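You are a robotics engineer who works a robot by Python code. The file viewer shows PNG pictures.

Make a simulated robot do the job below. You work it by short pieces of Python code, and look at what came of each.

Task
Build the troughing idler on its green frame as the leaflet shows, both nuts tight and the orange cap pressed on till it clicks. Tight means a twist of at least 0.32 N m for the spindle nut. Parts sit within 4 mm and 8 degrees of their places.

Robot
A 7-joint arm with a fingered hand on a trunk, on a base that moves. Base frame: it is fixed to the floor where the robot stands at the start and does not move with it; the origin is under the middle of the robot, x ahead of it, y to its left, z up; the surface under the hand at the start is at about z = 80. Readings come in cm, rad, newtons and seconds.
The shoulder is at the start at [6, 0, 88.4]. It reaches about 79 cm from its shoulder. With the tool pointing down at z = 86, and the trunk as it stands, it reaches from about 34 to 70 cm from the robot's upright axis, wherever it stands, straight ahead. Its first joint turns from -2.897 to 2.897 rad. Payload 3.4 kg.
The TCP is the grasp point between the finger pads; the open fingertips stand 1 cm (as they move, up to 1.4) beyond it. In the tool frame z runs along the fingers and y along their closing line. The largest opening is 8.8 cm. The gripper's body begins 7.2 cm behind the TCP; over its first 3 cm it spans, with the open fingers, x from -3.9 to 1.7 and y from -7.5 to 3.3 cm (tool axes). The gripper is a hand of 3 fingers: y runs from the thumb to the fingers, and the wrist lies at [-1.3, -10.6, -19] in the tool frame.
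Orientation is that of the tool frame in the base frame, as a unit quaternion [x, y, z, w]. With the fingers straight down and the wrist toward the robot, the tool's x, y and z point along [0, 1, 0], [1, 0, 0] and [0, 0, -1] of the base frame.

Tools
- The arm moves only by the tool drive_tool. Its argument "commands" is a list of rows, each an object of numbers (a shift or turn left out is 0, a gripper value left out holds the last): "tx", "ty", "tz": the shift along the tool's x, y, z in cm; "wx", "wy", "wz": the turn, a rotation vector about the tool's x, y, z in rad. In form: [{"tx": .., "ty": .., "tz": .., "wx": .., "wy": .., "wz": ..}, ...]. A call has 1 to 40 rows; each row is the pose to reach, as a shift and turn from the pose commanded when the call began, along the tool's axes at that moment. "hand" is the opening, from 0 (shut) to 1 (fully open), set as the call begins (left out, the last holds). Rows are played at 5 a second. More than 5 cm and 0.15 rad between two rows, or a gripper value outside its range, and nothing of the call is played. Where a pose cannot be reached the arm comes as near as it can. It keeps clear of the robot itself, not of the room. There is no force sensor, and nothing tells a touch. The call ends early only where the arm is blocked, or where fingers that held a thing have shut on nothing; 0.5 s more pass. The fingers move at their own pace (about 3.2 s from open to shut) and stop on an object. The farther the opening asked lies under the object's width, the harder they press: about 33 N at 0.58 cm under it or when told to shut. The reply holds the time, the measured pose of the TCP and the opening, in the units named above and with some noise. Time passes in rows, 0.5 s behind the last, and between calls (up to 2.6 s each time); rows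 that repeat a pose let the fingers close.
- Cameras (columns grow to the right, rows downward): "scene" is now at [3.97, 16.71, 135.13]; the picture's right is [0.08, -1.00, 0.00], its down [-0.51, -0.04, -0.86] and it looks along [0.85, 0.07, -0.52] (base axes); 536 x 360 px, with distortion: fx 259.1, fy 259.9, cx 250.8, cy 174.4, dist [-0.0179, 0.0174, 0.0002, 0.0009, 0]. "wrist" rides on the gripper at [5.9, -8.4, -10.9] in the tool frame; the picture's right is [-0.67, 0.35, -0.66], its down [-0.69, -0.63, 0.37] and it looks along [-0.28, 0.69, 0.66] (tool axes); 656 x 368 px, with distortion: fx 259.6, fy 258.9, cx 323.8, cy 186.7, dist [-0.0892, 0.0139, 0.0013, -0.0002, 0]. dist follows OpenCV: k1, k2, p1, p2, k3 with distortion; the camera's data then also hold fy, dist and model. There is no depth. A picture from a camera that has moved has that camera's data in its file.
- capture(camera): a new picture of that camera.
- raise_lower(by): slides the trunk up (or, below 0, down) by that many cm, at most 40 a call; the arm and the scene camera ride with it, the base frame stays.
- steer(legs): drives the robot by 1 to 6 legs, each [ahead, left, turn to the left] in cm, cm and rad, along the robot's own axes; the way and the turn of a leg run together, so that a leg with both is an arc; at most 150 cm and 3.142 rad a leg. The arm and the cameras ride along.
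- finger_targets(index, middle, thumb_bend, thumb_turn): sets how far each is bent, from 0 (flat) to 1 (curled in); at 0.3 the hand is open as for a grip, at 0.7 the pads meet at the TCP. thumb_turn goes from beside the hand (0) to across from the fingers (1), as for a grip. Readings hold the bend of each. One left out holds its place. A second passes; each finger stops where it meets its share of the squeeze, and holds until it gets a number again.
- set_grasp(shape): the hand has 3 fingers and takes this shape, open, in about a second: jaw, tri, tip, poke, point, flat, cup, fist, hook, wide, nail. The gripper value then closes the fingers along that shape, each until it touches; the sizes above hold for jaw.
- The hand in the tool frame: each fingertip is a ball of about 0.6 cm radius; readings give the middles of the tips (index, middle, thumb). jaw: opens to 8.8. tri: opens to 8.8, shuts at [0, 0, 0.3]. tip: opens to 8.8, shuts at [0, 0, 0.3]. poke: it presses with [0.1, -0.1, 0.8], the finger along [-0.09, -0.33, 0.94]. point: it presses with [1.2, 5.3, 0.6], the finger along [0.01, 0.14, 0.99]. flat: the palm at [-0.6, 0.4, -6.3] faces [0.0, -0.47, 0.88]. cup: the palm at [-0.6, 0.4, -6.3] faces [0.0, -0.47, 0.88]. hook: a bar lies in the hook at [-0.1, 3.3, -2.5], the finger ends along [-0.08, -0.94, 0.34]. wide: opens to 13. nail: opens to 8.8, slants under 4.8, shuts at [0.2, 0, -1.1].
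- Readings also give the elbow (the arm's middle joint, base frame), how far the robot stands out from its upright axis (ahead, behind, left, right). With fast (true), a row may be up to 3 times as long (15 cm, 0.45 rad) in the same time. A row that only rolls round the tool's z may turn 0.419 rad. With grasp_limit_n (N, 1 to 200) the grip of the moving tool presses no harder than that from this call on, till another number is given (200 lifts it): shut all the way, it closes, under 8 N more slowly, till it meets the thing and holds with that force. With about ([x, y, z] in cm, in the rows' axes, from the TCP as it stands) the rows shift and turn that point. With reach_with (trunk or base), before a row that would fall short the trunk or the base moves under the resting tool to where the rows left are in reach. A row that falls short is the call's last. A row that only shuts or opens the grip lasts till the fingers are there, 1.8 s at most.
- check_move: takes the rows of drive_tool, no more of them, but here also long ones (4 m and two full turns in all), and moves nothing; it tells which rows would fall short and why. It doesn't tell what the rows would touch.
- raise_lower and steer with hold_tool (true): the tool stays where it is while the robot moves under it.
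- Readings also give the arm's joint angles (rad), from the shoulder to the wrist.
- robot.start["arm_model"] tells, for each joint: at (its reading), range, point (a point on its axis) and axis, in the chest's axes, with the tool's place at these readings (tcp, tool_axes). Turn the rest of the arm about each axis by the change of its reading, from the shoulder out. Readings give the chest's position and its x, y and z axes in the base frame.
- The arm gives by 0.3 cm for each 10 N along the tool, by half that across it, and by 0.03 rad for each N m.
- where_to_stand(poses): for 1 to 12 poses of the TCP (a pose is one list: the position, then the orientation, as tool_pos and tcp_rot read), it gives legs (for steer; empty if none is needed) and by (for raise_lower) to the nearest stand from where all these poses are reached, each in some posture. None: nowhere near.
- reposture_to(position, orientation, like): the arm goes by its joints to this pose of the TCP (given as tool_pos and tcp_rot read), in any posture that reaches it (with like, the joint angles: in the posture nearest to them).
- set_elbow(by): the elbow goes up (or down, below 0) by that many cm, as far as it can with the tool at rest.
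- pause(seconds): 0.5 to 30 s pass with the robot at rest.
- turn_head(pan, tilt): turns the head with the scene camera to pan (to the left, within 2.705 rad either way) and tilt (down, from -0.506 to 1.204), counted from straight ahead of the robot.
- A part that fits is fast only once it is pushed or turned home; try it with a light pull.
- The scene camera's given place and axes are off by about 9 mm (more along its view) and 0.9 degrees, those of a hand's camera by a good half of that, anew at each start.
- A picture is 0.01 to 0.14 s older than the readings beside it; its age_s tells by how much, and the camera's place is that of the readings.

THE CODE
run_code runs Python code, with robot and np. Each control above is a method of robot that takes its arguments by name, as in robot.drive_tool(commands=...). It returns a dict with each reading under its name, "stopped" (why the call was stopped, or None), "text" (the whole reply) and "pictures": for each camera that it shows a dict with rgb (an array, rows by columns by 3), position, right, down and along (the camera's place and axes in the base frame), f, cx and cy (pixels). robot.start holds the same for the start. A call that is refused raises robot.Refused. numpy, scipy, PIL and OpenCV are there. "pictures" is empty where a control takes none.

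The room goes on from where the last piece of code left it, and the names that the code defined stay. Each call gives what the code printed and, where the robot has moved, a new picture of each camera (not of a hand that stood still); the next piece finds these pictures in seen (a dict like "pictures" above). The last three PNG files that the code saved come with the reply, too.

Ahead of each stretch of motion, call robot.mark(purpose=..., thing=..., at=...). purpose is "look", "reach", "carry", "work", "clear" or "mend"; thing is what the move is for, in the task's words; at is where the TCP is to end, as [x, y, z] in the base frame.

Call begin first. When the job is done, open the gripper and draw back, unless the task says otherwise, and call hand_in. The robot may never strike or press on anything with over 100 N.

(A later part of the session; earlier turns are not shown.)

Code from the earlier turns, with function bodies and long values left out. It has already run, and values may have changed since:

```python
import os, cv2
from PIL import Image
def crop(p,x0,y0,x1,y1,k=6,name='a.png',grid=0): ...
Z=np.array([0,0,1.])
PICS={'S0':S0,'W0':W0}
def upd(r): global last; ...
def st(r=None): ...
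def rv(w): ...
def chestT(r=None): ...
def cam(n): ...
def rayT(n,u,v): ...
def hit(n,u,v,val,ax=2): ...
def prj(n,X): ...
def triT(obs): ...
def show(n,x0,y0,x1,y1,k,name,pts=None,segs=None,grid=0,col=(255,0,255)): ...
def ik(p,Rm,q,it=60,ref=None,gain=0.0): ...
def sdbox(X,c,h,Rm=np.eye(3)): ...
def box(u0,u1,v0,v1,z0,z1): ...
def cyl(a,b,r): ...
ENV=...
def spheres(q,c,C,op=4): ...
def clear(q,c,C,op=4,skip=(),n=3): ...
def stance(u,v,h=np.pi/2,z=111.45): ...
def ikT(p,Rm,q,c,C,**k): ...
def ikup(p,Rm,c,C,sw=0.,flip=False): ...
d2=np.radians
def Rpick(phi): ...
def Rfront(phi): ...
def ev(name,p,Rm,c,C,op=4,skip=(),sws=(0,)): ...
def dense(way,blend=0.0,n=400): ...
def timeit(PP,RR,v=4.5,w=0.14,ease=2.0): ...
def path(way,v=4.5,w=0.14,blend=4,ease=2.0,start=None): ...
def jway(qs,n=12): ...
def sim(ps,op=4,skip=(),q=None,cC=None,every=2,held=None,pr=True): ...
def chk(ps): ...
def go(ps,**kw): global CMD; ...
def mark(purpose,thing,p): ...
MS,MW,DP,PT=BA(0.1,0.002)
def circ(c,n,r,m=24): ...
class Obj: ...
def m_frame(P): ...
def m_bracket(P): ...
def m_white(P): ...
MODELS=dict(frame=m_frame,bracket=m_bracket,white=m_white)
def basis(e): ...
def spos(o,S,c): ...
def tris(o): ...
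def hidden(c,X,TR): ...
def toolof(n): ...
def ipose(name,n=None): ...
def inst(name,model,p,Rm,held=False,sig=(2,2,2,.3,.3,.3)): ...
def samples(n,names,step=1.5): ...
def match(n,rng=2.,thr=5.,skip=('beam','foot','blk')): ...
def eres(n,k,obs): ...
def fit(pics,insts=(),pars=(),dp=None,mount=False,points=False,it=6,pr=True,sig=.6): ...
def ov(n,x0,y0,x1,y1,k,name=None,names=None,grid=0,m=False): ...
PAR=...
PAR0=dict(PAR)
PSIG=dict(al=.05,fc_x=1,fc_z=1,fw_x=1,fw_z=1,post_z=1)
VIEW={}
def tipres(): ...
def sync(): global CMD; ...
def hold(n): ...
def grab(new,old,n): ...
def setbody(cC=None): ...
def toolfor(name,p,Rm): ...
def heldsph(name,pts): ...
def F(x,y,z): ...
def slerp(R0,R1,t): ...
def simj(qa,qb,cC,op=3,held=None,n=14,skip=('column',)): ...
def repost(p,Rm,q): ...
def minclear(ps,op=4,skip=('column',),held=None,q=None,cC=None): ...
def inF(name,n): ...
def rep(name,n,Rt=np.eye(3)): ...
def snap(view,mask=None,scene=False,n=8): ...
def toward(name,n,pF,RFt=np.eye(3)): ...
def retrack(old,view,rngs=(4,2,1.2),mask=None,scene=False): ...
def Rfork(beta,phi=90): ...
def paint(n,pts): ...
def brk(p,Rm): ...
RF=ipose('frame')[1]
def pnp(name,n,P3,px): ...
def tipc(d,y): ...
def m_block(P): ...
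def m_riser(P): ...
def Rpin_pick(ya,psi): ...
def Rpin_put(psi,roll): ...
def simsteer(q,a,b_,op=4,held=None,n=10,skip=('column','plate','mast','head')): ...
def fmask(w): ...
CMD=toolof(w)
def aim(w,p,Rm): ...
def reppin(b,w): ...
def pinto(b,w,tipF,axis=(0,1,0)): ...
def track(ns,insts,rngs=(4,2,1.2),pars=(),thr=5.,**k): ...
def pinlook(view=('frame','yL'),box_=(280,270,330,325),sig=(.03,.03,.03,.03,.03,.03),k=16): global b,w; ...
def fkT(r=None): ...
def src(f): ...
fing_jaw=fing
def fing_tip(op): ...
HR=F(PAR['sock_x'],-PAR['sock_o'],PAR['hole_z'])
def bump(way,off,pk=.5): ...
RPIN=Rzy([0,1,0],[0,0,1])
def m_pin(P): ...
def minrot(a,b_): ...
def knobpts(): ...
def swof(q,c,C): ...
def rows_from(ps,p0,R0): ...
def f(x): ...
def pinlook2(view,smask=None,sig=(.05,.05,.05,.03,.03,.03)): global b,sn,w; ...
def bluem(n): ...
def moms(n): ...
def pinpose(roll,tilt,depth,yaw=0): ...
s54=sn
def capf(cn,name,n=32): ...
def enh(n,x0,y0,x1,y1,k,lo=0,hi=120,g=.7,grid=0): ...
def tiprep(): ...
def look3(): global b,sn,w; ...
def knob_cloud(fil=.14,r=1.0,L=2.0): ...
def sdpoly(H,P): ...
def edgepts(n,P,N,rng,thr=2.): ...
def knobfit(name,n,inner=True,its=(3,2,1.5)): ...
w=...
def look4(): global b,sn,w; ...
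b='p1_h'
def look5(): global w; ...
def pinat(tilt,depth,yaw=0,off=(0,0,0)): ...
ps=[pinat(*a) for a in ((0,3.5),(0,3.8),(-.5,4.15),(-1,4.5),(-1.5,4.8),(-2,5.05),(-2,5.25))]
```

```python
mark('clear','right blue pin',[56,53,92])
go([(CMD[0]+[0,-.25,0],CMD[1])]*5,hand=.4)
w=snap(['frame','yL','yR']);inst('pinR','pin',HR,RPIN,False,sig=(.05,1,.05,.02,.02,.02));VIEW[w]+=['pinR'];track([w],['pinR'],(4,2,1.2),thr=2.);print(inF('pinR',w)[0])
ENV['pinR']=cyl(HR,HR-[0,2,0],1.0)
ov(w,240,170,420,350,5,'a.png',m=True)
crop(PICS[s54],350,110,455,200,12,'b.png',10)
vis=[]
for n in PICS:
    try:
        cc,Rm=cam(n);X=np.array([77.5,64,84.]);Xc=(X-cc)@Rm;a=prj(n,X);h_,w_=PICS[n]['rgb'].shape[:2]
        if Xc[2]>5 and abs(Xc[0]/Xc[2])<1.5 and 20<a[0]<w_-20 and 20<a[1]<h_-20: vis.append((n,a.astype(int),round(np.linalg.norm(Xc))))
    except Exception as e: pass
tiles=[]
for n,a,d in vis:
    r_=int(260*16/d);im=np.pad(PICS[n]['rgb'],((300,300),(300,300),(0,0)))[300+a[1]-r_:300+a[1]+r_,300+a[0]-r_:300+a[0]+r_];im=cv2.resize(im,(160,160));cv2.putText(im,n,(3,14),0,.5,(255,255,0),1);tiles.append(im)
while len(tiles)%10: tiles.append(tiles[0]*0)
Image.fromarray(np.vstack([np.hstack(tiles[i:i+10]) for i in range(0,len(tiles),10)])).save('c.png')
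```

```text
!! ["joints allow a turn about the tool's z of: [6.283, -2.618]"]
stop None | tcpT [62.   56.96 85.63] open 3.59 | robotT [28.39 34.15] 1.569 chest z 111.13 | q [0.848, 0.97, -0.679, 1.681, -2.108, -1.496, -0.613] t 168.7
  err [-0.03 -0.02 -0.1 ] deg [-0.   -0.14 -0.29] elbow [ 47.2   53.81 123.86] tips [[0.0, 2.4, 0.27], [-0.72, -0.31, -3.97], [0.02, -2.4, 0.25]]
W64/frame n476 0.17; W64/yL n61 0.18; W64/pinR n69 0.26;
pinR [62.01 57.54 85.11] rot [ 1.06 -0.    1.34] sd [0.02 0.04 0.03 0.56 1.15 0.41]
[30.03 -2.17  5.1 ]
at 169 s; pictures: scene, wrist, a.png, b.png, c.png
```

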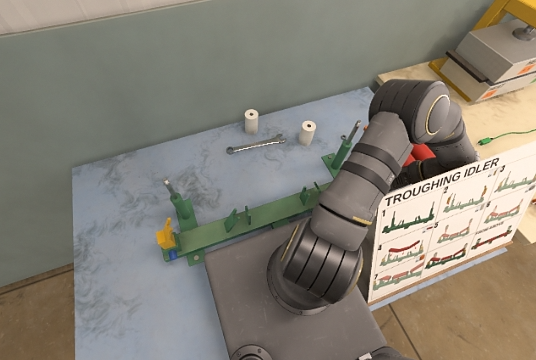

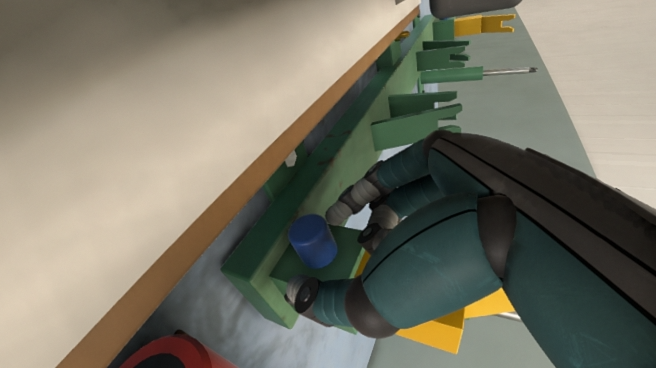

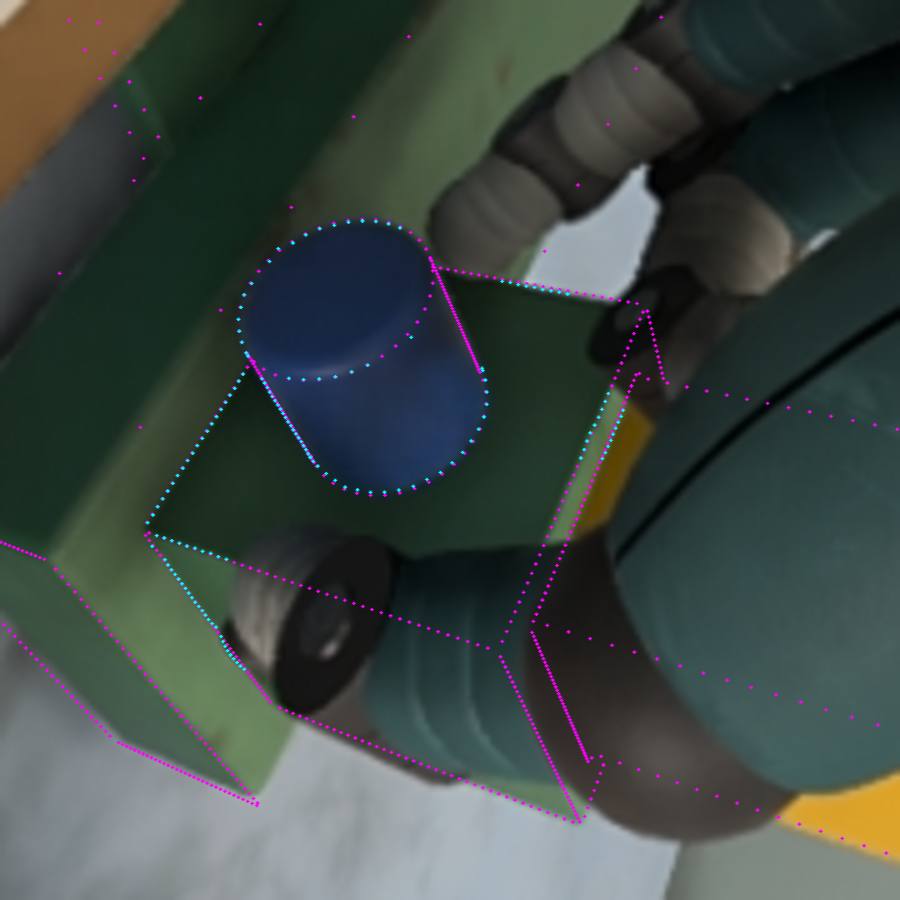

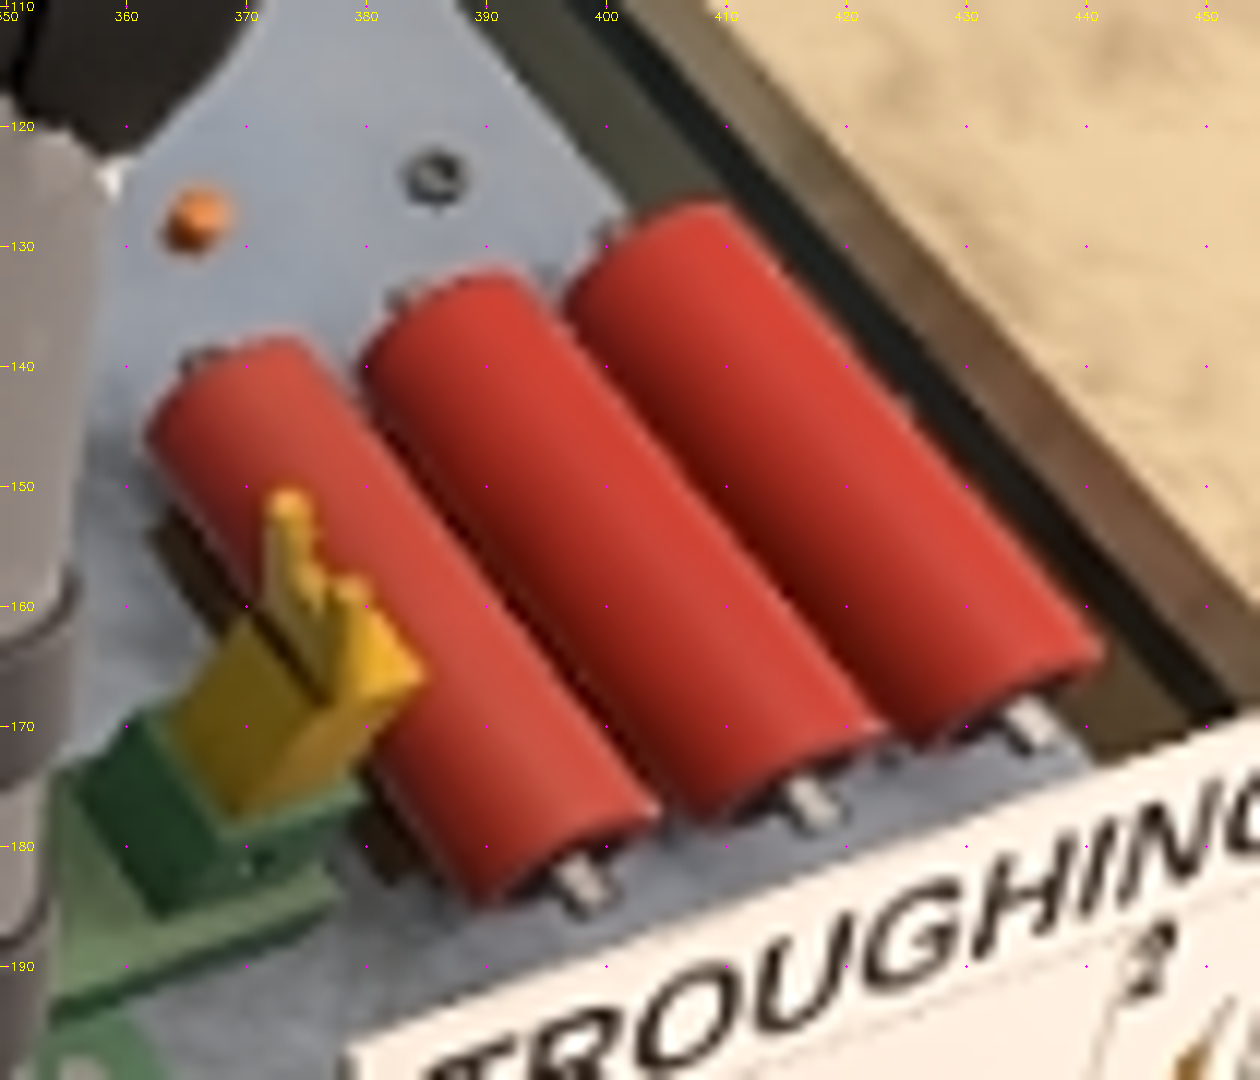

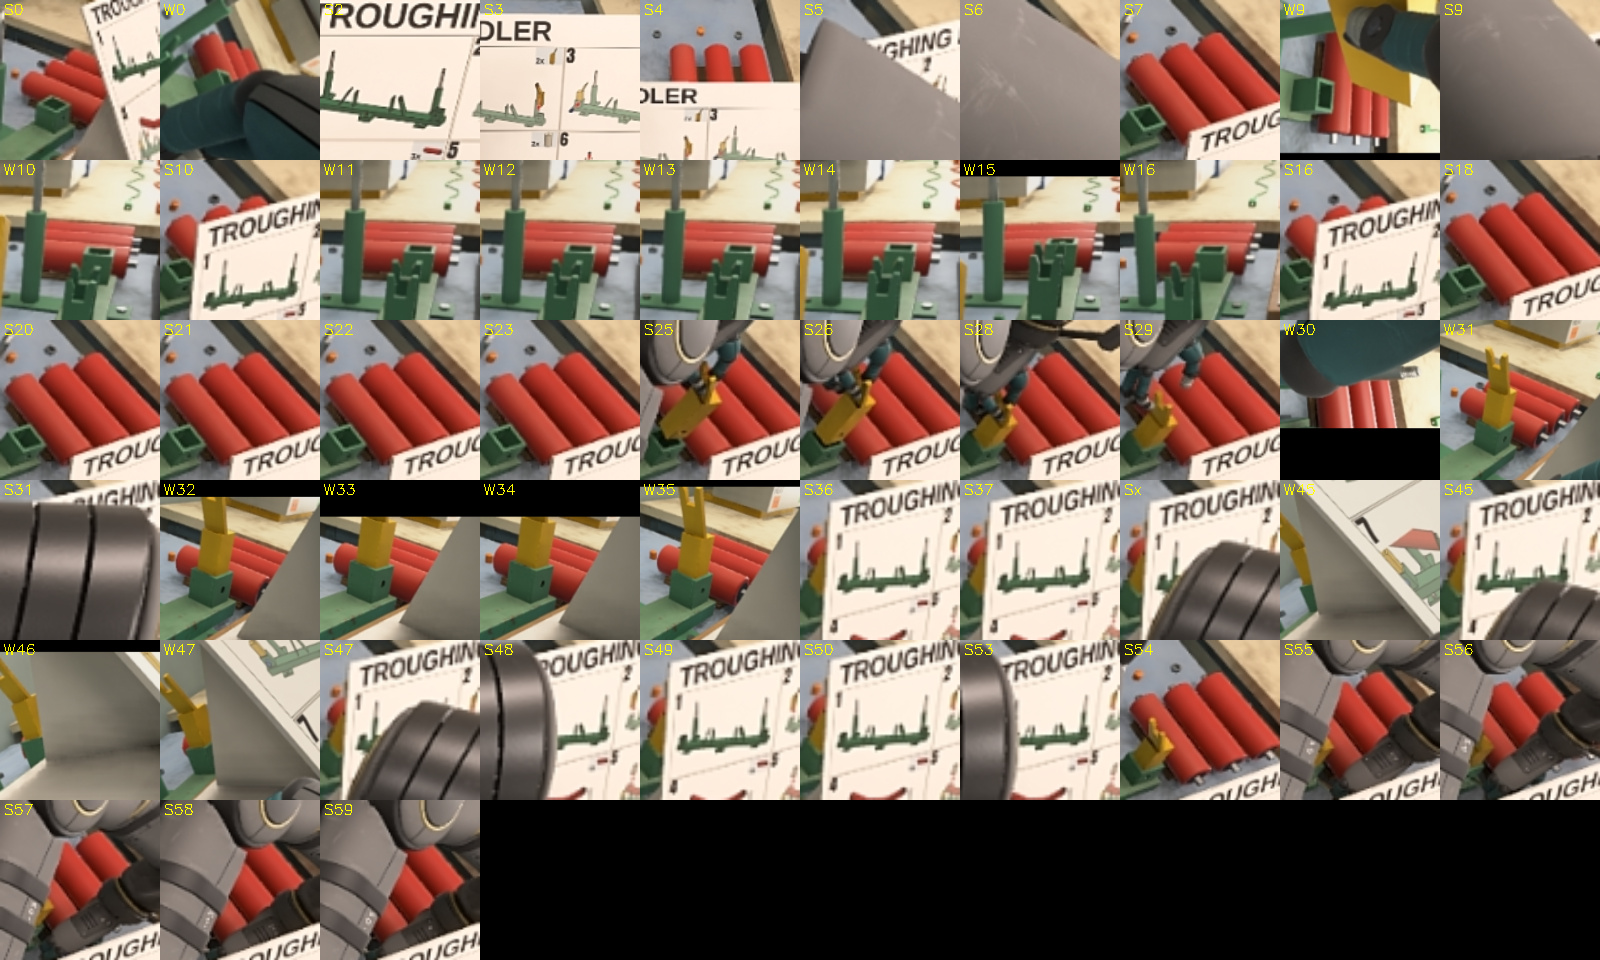

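```python
def m_red(P):
    o=Obj();o.cyl((-P['rd_L']/2,0,0),(P['rd_L']/2,0,0),P['rd_r'],'body')
    a=np.arange(6)*np.pi/3;rc=P['rd_af']/np.sqrt(3)
    for sg in (-1,1):
        o.prism([(sg*P['rd_L']/2,rc*np.sin(t),rc*np.cos(t)) for t in a],[(sg*P['rd_A']/2,rc*np.sin(t),rc*np.cos(t)) for t in a],tag='ax')
    return o.done()
MODELS['red']=m_red
for k_,v_,sg_ in (('rd_L',15.5,1),('rd_r',2.5,.3),('rd_af',1.05,.1),('rd_A',18.5,1)): PAR[k_]=v_;PAR0[k_]=v_;PSIG[k_]=sg_
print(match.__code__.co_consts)
for px in ((398.5,184),(417.8,177.5),(435.7,171)): print(hit(s54,*px,83.5))
RRED=rv([0,0,np.pi/2])
for i,u_ in enumerate((71,77.7,84.4)): inst('r%d'%(i+1),'red',[u_,64,83.5],RRED,False,sig=(2,2,1,.01,.01,.05))
RS=['r1','r2','r3'];ims=[]
for n,bx in ((s54,(350,110,455,200,5)),('S4',None),('S0',None),('W31',None),('W9',None),('W12',None)):
    a=prj(n,[77.5,64,84]).astype(int);a=np.minimum(a,np.array(PICS[n]['rgb'].shape[1::-1])-50);ims.append(ov(n,a[0]-50,a[1]-50,a[0]+50,a[1]+50,5,names=RS+['frame']));print(n,VIEW.get(n),DP.get(n))
Image.fromarray(np.vstack([np.hstack(ims[:3]),np.hstack(ims[3:])])).save('a.png')
```

```text
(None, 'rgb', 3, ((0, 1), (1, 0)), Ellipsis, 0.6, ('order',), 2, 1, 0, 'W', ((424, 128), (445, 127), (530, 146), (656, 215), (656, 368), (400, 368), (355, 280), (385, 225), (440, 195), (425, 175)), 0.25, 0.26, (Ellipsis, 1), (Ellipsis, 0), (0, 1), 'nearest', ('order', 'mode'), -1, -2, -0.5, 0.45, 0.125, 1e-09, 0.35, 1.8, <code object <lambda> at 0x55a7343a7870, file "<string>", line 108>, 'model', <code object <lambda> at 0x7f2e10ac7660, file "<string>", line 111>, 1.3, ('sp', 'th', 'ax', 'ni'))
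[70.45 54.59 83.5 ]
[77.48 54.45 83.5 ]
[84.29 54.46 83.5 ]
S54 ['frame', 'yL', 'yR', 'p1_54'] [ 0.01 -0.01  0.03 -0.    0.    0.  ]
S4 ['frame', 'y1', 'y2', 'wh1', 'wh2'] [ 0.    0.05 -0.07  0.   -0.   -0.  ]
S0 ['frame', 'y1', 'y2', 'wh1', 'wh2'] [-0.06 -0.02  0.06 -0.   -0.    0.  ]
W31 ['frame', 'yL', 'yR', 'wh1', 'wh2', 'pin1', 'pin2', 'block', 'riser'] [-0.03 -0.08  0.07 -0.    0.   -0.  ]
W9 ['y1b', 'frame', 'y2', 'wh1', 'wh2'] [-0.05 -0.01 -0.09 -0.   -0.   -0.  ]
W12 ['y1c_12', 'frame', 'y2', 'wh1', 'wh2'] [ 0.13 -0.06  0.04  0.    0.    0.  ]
at 169 s; pictures: a.png
```

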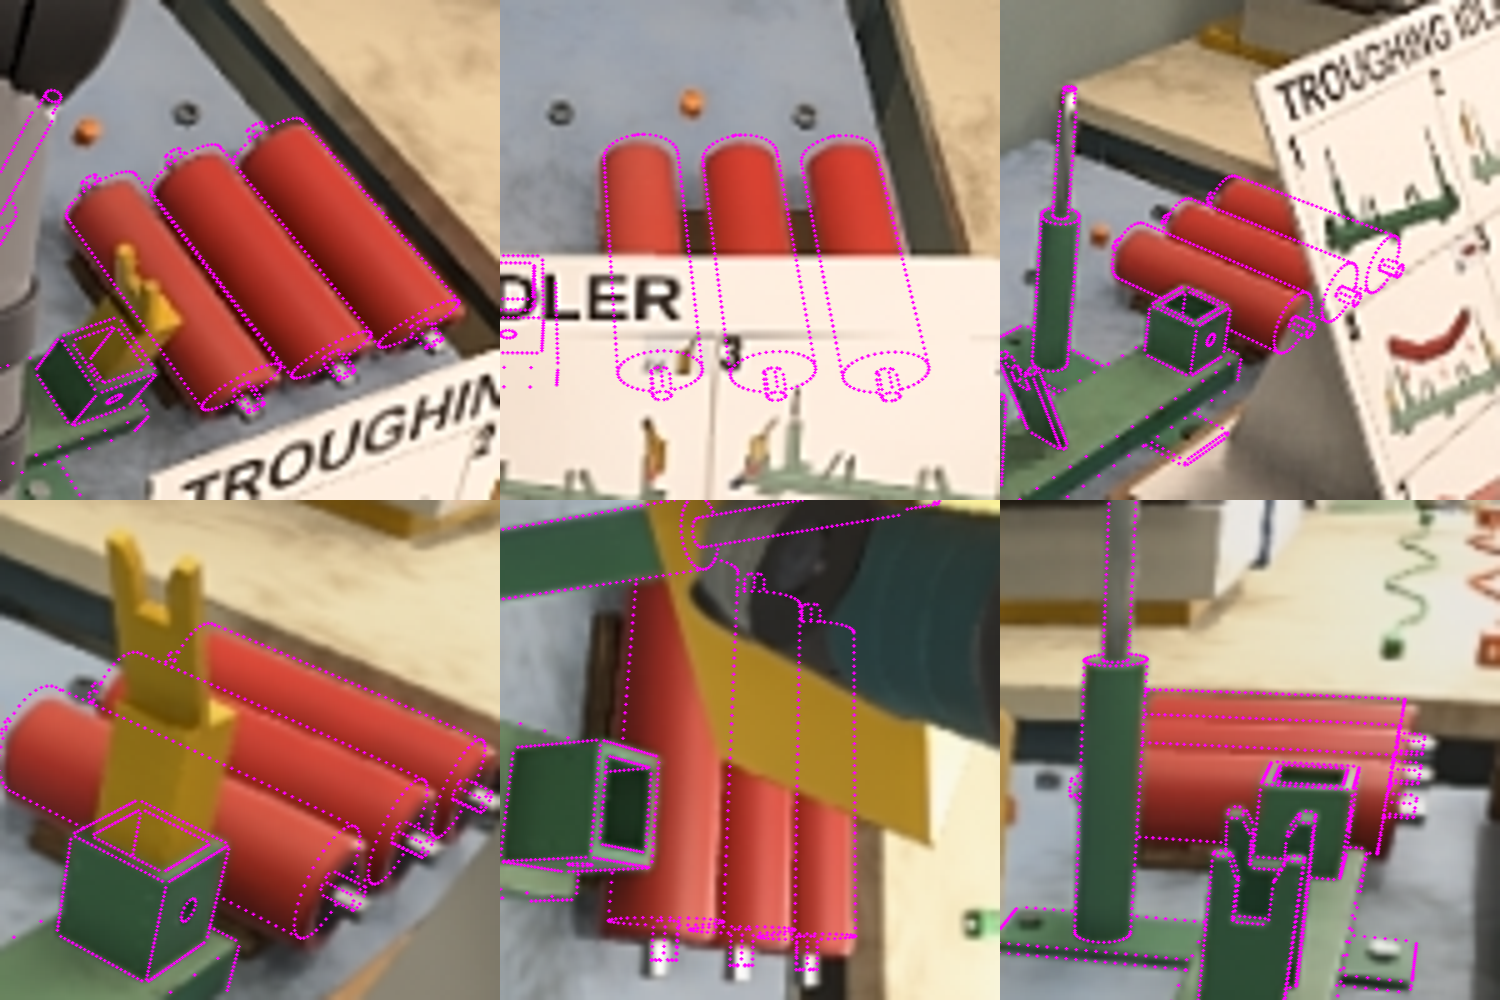

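```python
for i,u_ in enumerate((70.7,77.6,84.4)): inst('r%d'%(i+1),'red',[u_,63.5,83.3],RRED,False,sig=(2,2,1,.003,.003,.05))
ns=[]
for n,vw in ((s54,['frame','yL','yR']),('S4',['frame','wh1','wh2']),('S0',['frame','wh1','wh2']),('W31',['frame','yL','yR']),('W9',['frame','y1b']),('W12',['frame']),('S20',['frame']),('W35',['frame','yR'])):
    VIEW[n]=vw+RS;ns.append(n)
track(ns,RS,(3,2,1.2,1.2),pars=('rd_L','rd_r','rd_A'))
ims=[]
for n in ns[:6]:
    a=prj(n,[77.5,64,84]).astype(int);a=np.minimum(a,np.array(PICS[n]['rgb'].shape[1::-1])-50);ims.append(ov(n,a[0]-50,a[1]-50,a[0]+50,a[1]+50,5,m=True))
Image.fromarray(np.vstack([np.hstack(ims[:3]),np.hstack(ims[3:])])).save('a.png')
```

```text
S54/frame n163 0.12; S54/yL n44 0.13; S54/yR n36 0.26; S54/r1 n40 0.36; S54/r2 n30 0.23; S54/r3 n54 0.26; S4/frame n216 0.18; S4/wh1 n55 0.18; S4/wh2 n48 0.25; S4/r1 n43 0.24; S4/r2 n42 0.23; S4/r3 n37 0.17; S0/frame n242 0.13; S0/wh1 n48 0.21; S0/wh2 n41 0.14; S0/r1 n41 0.15; S0/r2 n18 0.18; S0/r3 n9 0.21; W31/frame n710 0.16; W31/yR n110 0.27; W31/r1 n82 0.41; W31/r2 n49 0.24; W31/r3 n63 0.18; W9/frame n405 0.15; W9/y1b n411 0.21; W9/r1 n57 0.30; W9/r2 n24 0.14; W9/r3 n20 0.26; W12/frame n567 0.20; W12/r1 n34 0.15; W12/r2 n28 0.09; W12/r3 n25 1.54; S20/frame n272 0.16; S20/r1 n54 0.20; S20/r2 n58 0.20; S20/r3 n35 0.19; W35/frame n530 0.18; W35/yR n117 0.23; W35/r1 n66 0.30; W35/r2 n25 0.12; W35/r3 n33 0.10;
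r1 [70.68 63.36 83.22] rot [-0.01 -0.01  0.18] sd [0.04 0.03 0.03 0.13 0.17 0.24]
r2 [77.67 63.34 83.26] rot [ 0.04 -0.    0.17] sd [0.05 0.04 0.03 0.15 0.17 0.32]
r3 [84.69 63.34 83.28] rot [ 0.08 -0.   -0.34] sd [0.06 0.04 0.04 0.14 0.17 0.34]
rd_L 15.798(0.04), rd_r 2.511(0.01), rd_A 18.778(0.10)
S54/frame n164 0.12; S54/yL n44 0.13; S54/yR n37 0.24; S54/r1 n40 0.38; S54/r2 n34 0.18; S54/r3 n56 0.28; S4/frame n216 0.18; S4/wh1 n55 0.19; S4/wh2 n48 0.25; S4/r1 n44 0.25; S4/r2 n42 0.24; S4/r3 n38 0.19; S0/frame n243 0.13; S0/wh1 n48 0.21; S0/wh2 n41 0.13; S0/r1 n40 0.14; S0/r2 n17 0.17; S0/r3 n9 0.24; W31/frame n710 0.16; W31/yR n110 0.27; W31/r1 n82 0.41; W31/r2 n51 0.25; W31/r3 n63 0.21; W9/frame n405 0.16; W9/y1b n411 0.21; W9/r1 n59 0.28; W9/r2 n28 0.15; W9/r3 n21 0.24; W12/frame n564 0.20; W12/r1 n31 0.20; W12/r2 n29 0.16; W12/r3 n28 0.94; S20/frame n272 0.16; S20/r1 n54 0.21; S20/r2 n60 0.20; S20/r3 n35 0.18; W35/frame n530 0.18; W35/yR n115 0.24; W35/r1 n66 0.30; W35/r2 n25 0.12; W35/r3 n33 0.08;
r1 [70.68 63.36 83.22] rot [ 0.01 -0.01  0.18] sd [0.04 0.03 0.03 0.13 0.17 0.24]
r2 [77.68 63.36 83.25] rot [ 0.05 -0.01  0.2 ] sd [0.05 0.04 0.03 0.15 0.17 0.32]
r3 [84.71 63.37 83.26] rot [ 0.09 -0.   -0.27] sd [0.06 0.04 0.04 0.14 0.17 0.34]
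rd_L 15.788(0.04), rd_r 2.512(0.01), rd_A 18.654(0.08)
at 169 s; pictures: a.png
```

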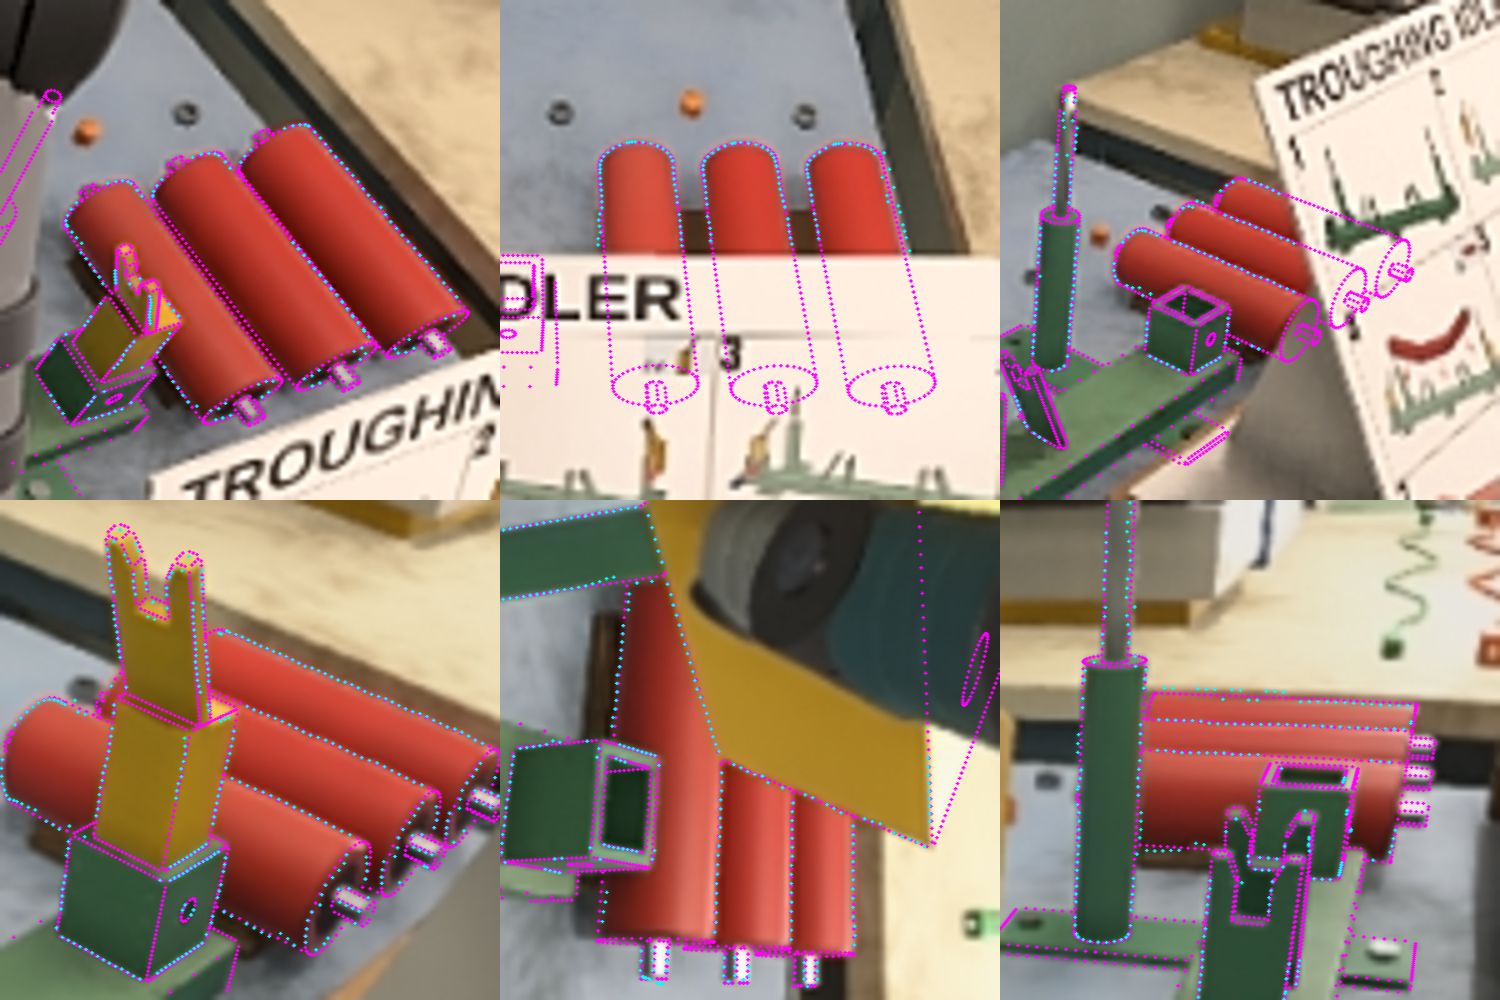

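```python
ENV.pop('reds',None)
def redsdf(p,Rm):
    a=Rm[:,0];f1=cyl(p-a*7.9,p+a*7.9,2.51);f2=cyl(p-a*9.4,p+a*9.4,.62);return lambda X:np.minimum(f1(X),f2(X))
for k_ in RS: ENV[k_]=redsdf(*ipose(k_))
ENV['cradle']=box(67,88.3,58,68.7,80,81.6)
fing=fing_jaw
rc=.635;al=PAR['al']
print(inF('yL','S54'),inF('yR','S54'))
def slotpt(name):
    p,Rm=ipose(name);return [p+Rm@[sg*PAR['b_fx'],0,PAR['b_fz']] for sg in(1,-1)]
sR=min(slotpt('yR'),key=lambda a:a[0]);sL=max(slotpt('yL'),key=lambda a:a[0]);print(sR,sL)
def seat(a,b_):
    ax=(b_-a)/np.linalg.norm(b_-a);y=np.cross(Z,ax);y/=np.linalg.norm(y);n=np.cross(ax,y);return (a+b_)/2+n*rc,np.array([ax,y,n]).T,np.linalg.norm(b_-a)
SEAT={'C':seat(F(-PAR['fc_x'],0,PAR['fc_z']),F(PAR['fc_x'],0,PAR['fc_z'])),'R':seat(F(PAR['fw_x'],0,PAR['fw_z']),sR),'L':seat(sL,F(-PAR['fw_x'],0,PAR['fw_z']))}
for k_,v_ in SEAT.items(): print(k_,v_[0],v_[1][:,0],v_[2])
def Rhand(roll): return rv([d2(roll),0,0])@np.diag([1.,-1,-1])   # tool in roller axes (x along axle, z up), y_tool=-y
c,C=chestT()
for k_ in 'CRL':
    for roll in (0,18):
        Rm=SEAT[k_][1]@Rhand(roll)
        for sw in (0,.5):
            q,L=ikup(SEAT[k_][0],Rm,c,C,sw,True);print(k_,roll,sw,round(L,1),q,clear(q,c,C,5,('column',),3))
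for k_,yaw,roll in (('r1',-90,15),('r1',-90,20),('r2',90,0),('r2',90,-10),('r3',90,0),('r3',90,-10)):
    Rm=rv([0,0,d2(yaw)])@Rhand(roll);p=ipose(k_)[0]
    for sw in (.3,.7):
        q,L=ikup(p,Rm,c,C,sw,True);print(k_,roll,sw,round(L,1),q,clear(q,c,C,5.6,('column',k_),3))
```

```text
(array([-29.94,   0.04,   3.25]), array([[ 1.  , -0.  , -0.  ],
       [ 0.  ,  1.  , -0.01],
       [ 0.  ,  0.01,  1.  ]])) (array([29.97, -0.01,  3.34]), array([[-1., -0., -0.],
       [ 0., -1., -0.],
       [-0., -0.,  1.]]))
[59.68 59.71 95.89] [ 4.31 59.73 95.8 ]
C [31.98 59.74 88.46] [ 1. -0.  0.] 16.997324698920036
R [51.72 59.72 92.81] [ 0.9  -0.    0.43] 17.022030229654067
L [12.26 59.75 92.76] [ 0.9   0.   -0.43] 16.963388174814966
C 0 0 30.2 [ 0.06  0.4   0.    2.29  3.1  -1.1  -0.03] [(2.9, 'nip', 'tip'), (3.2, 'plate', 'fing'), (4.5, 'beam', 'tip')]
C 0 0.5 30.2 [-0.83  0.64 -0.93  2.29 -2.72 -1.18 -0.48] [(2.8, 'nip', 'tip'), (3.2, 'plate', 'fing'), (4.5, 'beam', 'tip')]
C 18 0 23.7 [ 0.08  0.15  0.    2.55  3.1  -0.77 -0.05] [(1.9, 'nip', 'tip'), (2.5, 'plate', 'fing'), (3.6, 'beam', 'tip')]
C 18 0.5 23.7 [-1.2   0.52 -1.29  2.55 -2.55 -0.9  -0.62] [(1.9, 'nip', 'tip'), (2.4, 'plate', 'fing'), (3.6, 'beam', 'tip')]
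R 0 0 33.0 [ 0.43  0.4  -0.    2.17  2.48 -1.17  0.18] [(3.0, 'spR', 'cam'), (3.9, 'forkR', 'tip'), (5.5, 'postR', 'tip')]
R 0 0.5 33.0 [-0.44  0.63 -0.94  2.17  2.98 -1.01 -0.24] [(3.0, 'spR', 'cam'), (3.9, 'forkR', 'tip'), (5.5, 'postR', 'tip')]
R 18 0 26.8 [ 0.49  0.17  0.    2.43  2.37 -0.82  0.2 ] [(4.1, 'forkR', 'tip'), (5.7, 'spR', 'cam'), (5.8, 'postR', 'tip')]
R 18 0.5 26.8 [-0.74  0.52 -1.28  2.43  3.07 -0.64 -0.39] [(4.0, 'forkR', 'tip'), (5.8, 'spR', 'cam'), (5.9, 'postR', 'tip')]
L 0 0 31.5 [-0.31  0.33  0.    2.24 -2.57 -1.21 -0.22] [(3.1, 'plate', 'fing'), (4.3, 'forkL', 'tip'), (5.5, 'postL', 'tip')]
L 0 0.5 31.5 [-1.27  0.59 -1.03  2.24 -2.22 -1.5  -0.53] [(3.1, 'plate', 'fing'), (4.3, 'forkL', 'tip'), (5.5, 'postL', 'tip')]
L 18 0 25.1 [-0.35  0.08 -0.    2.49 -2.46 -0.89 -0.25] [(2.4, 'plate', 'fing'), (4.4, 'forkL', 'fing'), (5.9, 'postL', 'tip')]
L 18 0.5 25.1 [-1.75  0.5  -1.45  2.49 -2.06 -1.23 -0.56] [(2.4, 'plate', 'fing'), (4.1, 'mast', 'elb'), (4.4, 'forkL', 'fing')]
r1 15 0.3 53.5 [ 0.93  1.18 -0.32  0.99 -2.67 -1.38  0.28] [(-0.2, 'cradle', 'tip'), (0.4, 'leaf', 'upper'), (0.6, 'r2', 'tip')]
r1 15 0.7 53.5 [ 0.74  1.29 -0.73  0.99 -2.29 -1.49  0.14] [(-0.2, 'cradle', 'tip'), (0.6, 'r2', 'tip'), (0.7, 'beam', 'fing')]
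r1 20 0.3 51.9 [ 0.88  1.1  -0.33  1.14 -2.68 -1.24  0.27] [(-0.5, 'cradle', 'tip'), (0.3, 'beam', 'fing'), (0.6, 'sockR', 'fing')]
r1 20 0.7 51.9 [ 0.67  1.22 -0.75  1.14 -2.29 -1.36  0.11] [(-0.5, 'cradle', 'tip'), (0.2, 'beam', 'fing'), (0.6, 'sockR', 'fing')]
r2 0 0.3 45.0 [ 0.77  0.94 -0.37  1.59  2.51 -0.14 -1.88] [(0.1, 'r3', 'fing'), (0.3, 'r1', 'fing'), (0.7, 'cradle', 'tip')]
r2 0 0.7 45.0 [ 0.47  1.1  -0.78  1.59 -1.99 -0.23  2.91] [(0.1, 'r3', 'fing'), (0.3, 'r1', 'fing'), (0.7, 'cradle', 'tip')]
r2 -10 0.3 42.8 [ 0.71  0.93 -0.36  1.71  1.09 -0.25 -0.42] [(-0.3, 'r1', 'fing'), (0.1, 'cradle', 'tip'), (0.1, 'yR', 'hand0')]
r2 -10 0.7 42.8 [ 0.39  1.11 -0.77  1.71 -0.3  -0.09  1.27] [(-0.3, 'r1', 'fing'), (0.1, 'cradle', 'tip'), (0.1, 'yR', 'hand0')]
r3 0 0.3 51.1 [ 0.92  1.12 -0.33  1.2   2.99 -0.29 -2.42] [(-0.1, 'cream', 'fing'), (0.3, 'r2', 'fing'), (0.7, 'cradle', 'tip')]
r3 0 0.7 51.1 [ 0.69  1.24 -0.73  1.2  -2.36 -0.36 -3.05] [(-0.1, 'cream', 'fing'), (0.3, 'r2', 'fing'), (0.7, 'cradle', 'tip')]
r3 -10 0.3 48.8 [ 0.86  1.09 -0.33  1.36  1.73 -0.17 -1.14] [(-0.3, 'r2', 'fing'), (0.1, 'cradle', 'tip'), (0.5, 'cream', 'fing')]
r3 -10 0.7 48.8 [ 0.61  1.22 -0.73  1.36 -2.07 -0.09  2.98] [(-0.3, 'r2', 'fing'), (0.1, 'cradle', 'tip'), (0.5, 'cream', 'fing')]
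at 169 s; pictures: none, as the robot has not moved
```

```python
print([ (u_,round(float(ENV['cream'](np.array([[u_,63,z_]]))[0]),2)) for u_,z_ in ((85,82),(100,95))])
def boxsegs(u0,u1,v0,v1,z0,z1):
    S=[]
    for a in (v0,v1):
        for z_ in (z0,z1): S.append([[u0,a,z_],[u1,a,z_]])
    for a in (u0,u1):
        for z_ in (z0,z1): S.append([[a,v0,z_],[a,v1,z_]])
        for v_ in (v0,v1): S.append([[a,v_,z0],[a,v_,z1]])
    return S
ims=[]
for n in (s54,'S4','S0','W31','W9','W12'):
    a=prj(n,[70 if n!='S4' else 84,63.4 if n!='S4' else 68,81]).astype(int);a=np.minimum(a,np.array(PICS[n]['rgb'].shape[1::-1])-42);sv=PICS[n]['rgb'];PICS[n]['rgb']=((sv/255.)**.6*255).astype(np.uint8)
    ims.append(show(n,a[0]-42,a[1]-42,a[0]+42,a[1]+42,6,None,segs=boxsegs(67.2,88.2,58.36,68.36,80,81.6)));PICS[n]['rgb']=sv
Image.fromarray(np.vstack([np.hstack(ims[:3]),np.hstack(ims[3:])])).save('a.png')
```

```text
[(85, 5.0), (100, 9.0)]
at 169 s; pictures: a.png
```

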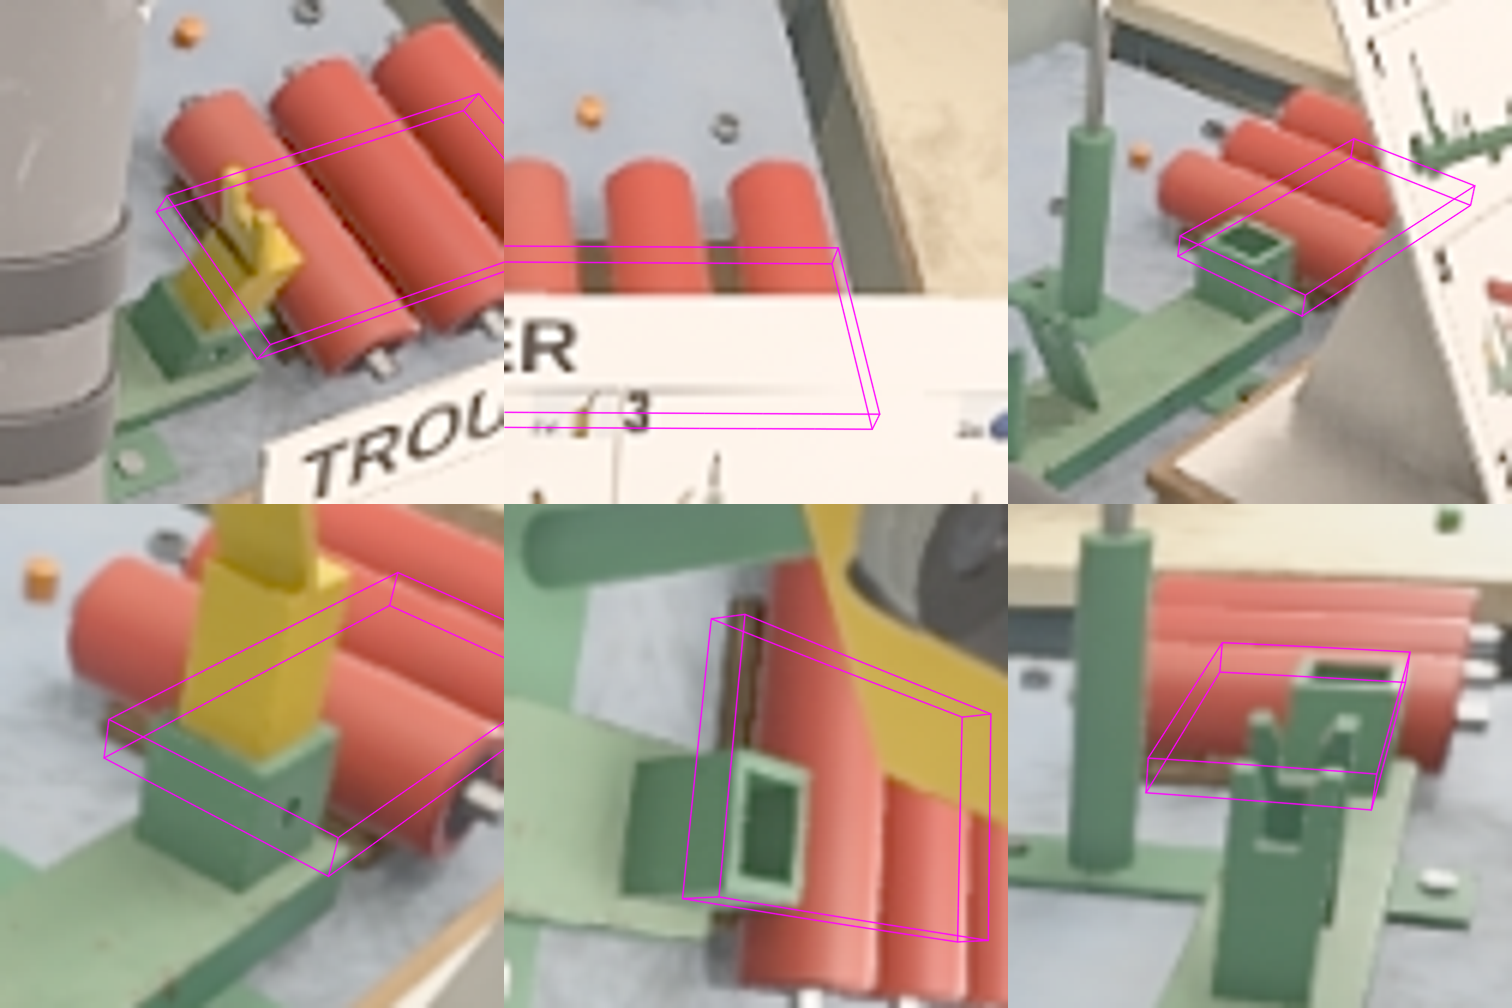

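```python
ENV['cradle']=box(68.05,87.3,57.6,69.2,80,81.6)
P1,RP1=ipose('r1');Rg=rv([0,0,-np.pi/2])@Rhand(15);gp=P1-Rg@[-.1,0,.05];hov=gp+[2,-.5,6.5]
fing=fing_tip
way=[(CMD[0]+[0,-2,3.5],rv([-d2(14),0,0])@CMD[1]),([68,54.5,91.5],slerp(CMD[1],Rg,.85)),([73,57,91],Rg),(hov,Rg)]
psA=path(way,v=2.5,blend=3);qa=sim(psA,3.6,('column',),every=1);chk(psA)
fing=fing_jaw;print(clear(qa,c,C,8.8,('column',)))
psB=path([(gp-3*Rg[:,2]+[.4,0,0],Rg),(gp,Rg)],v=1.2,start=(hov,Rg));qb=sim(psB,5.9,('column',),q=qa,every=1);print(swof(qb,c,C))
```

```text
0 [62.03 56.44 86.66] [ 0.81  0.94 -0.72  1.69 -2.16 -1.5  -0.55] e0.0 dq0.06 [(0.6, 'sockR', 'tip'), (0.7, 'yR', 'fing')] 
1 [62.19 55.41 88.5 ] [ 0.73  0.9  -0.78  1.68 -2.24 -1.51 -0.44] e0.0 dq0.12 [(1.3, 'yR', 'fing'), (1.6, 'leaf', 'hand0')] 
2 [63.86 54.84 89.9 ] [ 0.69  0.9  -0.83  1.62 -2.3  -1.51 -0.33] e0.0 dq0.11 [(1.5, 'yR', 'fing'), (1.8, 'leaf', 'hand0')] 
3 [66.02 54.67 90.74] [ 0.68  0.93 -0.86  1.54 -2.32 -1.51 -0.25] e0.0 dq0.08 [(1.5, 'sup', 'cam'), (1.5, 'yR', 'fing')] 
4 [68.27 54.93 91.23] [ 0.69  0.98 -0.88  1.43 -2.33 -1.53 -0.18] e0.0 dq0.11 [(1.8, 'sup', 'cam'), (2.0, 'yR', 'fing')] 
5 [70.44 55.73 91.25] [ 0.72  1.04 -0.88  1.29 -2.33 -1.56 -0.1 ] e0.0 dq0.14 [(2.8, 'leaf', 'upper'), (3.1, 'sup', 'cam')] 
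6 [72.17 57.21 90.95] [ 0.76  1.12 -0.86  1.13 -2.32 -1.61 -0.02] e0.0 dq0.16 [(2.1, 'leaf', 'upper'), (3.7, 'r1', 'tip')] 
7 [72.84 59.36 90.5 ] [ 0.78  1.18 -0.84  1.01 -2.31 -1.64  0.06] e0.0 dq0.12 [(1.7, 'leaf', 'upper'), (3.2, 'r1', 'tip')] 
8 [72.73 61.63 90.01] [ 0.78  1.21 -0.83  0.93 -2.29 -1.65  0.12] e0.0 dq0.08 [(1.5, 'leaf', 'upper'), (2.8, 'r1', 'tip')] 
9 [72.67 62.76 89.77] [ 0.78  1.23 -0.82  0.88 -2.28 -1.66  0.16] e0.0 dq0.05 [(1.4, 'leaf', 'upper'), (2.5, 'r1', 'tip')] 
every row is in reach
[(1.4, 'leaf', 'upper'), (2.3, 'yR', 'fing'), (2.6, 'r1', 'tip')]
0 [72.35 62.83 89.28] [ 0.76  1.23 -0.82  0.91 -2.28 -1.64  0.15] e0.0 dq0.03 [(1.6, 'leaf', 'upper'), (2.0, 'r1', 'tip')] 
1 [71.7  62.96 88.3 ] [ 0.74  1.23 -0.81  0.96 -2.27 -1.61  0.14] e0.0 dq0.05 [(1.4, 'r1', 'tip'), (1.8, 'leaf', 'upper')] 
2 [71.19 63.08 87.25] [ 0.72  1.23 -0.81  0.99 -2.27 -1.58  0.13] e0.0 dq0.04 [(0.9, 'r1', 'tip'), (1.6, 'sockR', 'fing')] 
3 [70.83 63.17 86.14] [ 0.71  1.24 -0.8   1.01 -2.26 -1.55  0.12] e0.0 dq0.03 [(0.5, 'r1', 'tip'), (0.9, 'sockR', 'fing')] 
4 [70.48 63.25 85.03] [ 0.7   1.26 -0.79  1.03 -2.25 -1.53  0.12] e0.0 dq0.03 [(0.5, 'r1', 'tip'), (0.6, 'sockR', 'fing')] 
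5 [70.59 63.26 83.85] [ 0.71  1.29 -0.78  1.01 -2.25 -1.51  0.12] e0.0 dq0.03 [(0.4, 'r1', 'tip'), (0.7, 'cradle', 'tip')] 
6 [70.67 63.26 83.27] [ 0.72  1.3  -0.78  1.   -2.24 -1.51  0.12] e0.0 dq0.02 [(0.2, 'cradle', 'tip'), (0.4, 'r1', 'tip')] 
(np.float64(0.7528487416021196), array([ 47.61,  58.1 , 115.72]))
at 169 s; pictures: scene, wrist
```

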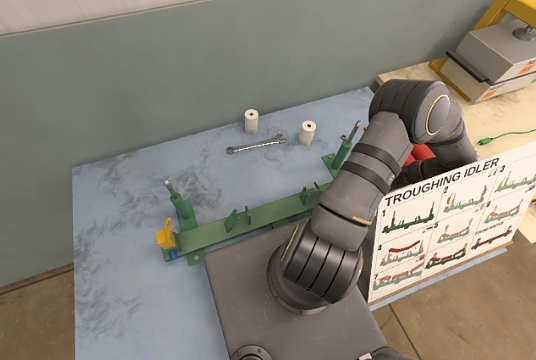

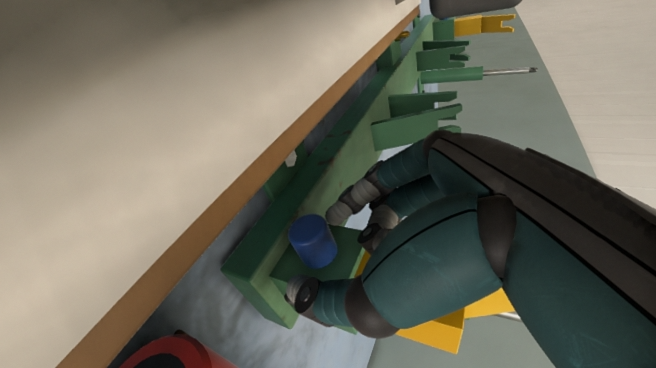

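```python
Rh_=rv([0,0,-np.pi/2])@Rhand(20);hov=gp+[1.3,-.3,6]
fing=fing_tip
way=[(CMD[0]+[0,-2,3.5],rv([-d2(14),0,0])@CMD[1]),([68,54.8,91.5],slerp(CMD[1],Rh_,.85)),([72.5,57,91],Rh_),(hov,Rh_)]
psA=path(way,v=2.2,blend=3);m=minclear(psA[1:],3.6);print(m);fing=fing_jaw;print(clear(m['q'],c,C,8.8,('column',)))
mark('reach','first red roller',gp)
go(psA,grasp_limit_n=20)
upd(robot.set_grasp(shape='jaw'));st()
w=snap(['frame','yR','yL']+RS,scene=True);track([w],[],(3,2,1.2));print(DP[w]);ov(w,100,0,500,368,3,'a.png',m=True)
```

```text
{'arm': (1.3, 'yR', 'fing', 0), 'held': (99,), 'e': np.float64(0.01), 'dq': np.float64(0.17), 'q': array([ 0.66,  1.16, -0.85,  1.09, -2.29, -1.5 ,  0.11])}
[(1.6, 'yR', 'fing'), (2.1, 'r1', 'tip'), (2.2, 'sockR', 'fing')]
!! ["joints allow a turn about the tool's z of: [6.109, -3.316]"]
stop None | tcpT [71.93 62.95 89.11] open 3.6 | robotT [28.38 34.14] 1.569 chest z 111.13 | q [0.667, 1.168, -0.852, 1.08, -2.278, -1.511, 0.108] t 171.4
  err [-0.04 -0.01 -0.16] deg [0.06 0.06 0.04] elbow [ 45.68  58.05 119.33] tips [[-0.03, 2.27, 0.33], [-0.72, -0.31, -3.97], [0.04, -2.47, 0.16]]
stop None | tcpT [71.93 62.94 89.1 ] open 7.99 | robotT [28.38 34.14] 1.569 chest z 111.13 | q [0.665, 1.166, -0.852, 1.084, -2.276, -1.508, 0.106] t 172.3
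W65/frame n285 0.59; W65/yR n165 0.40; W65/r1 n90 0.65; W65/r2 n96 0.24; W65/r3 n27 0.44;
[-0.04 -0.15  0.04 -0.   -0.   -0.  ]
at 173 s; pictures: scene, wrist, a.png
```

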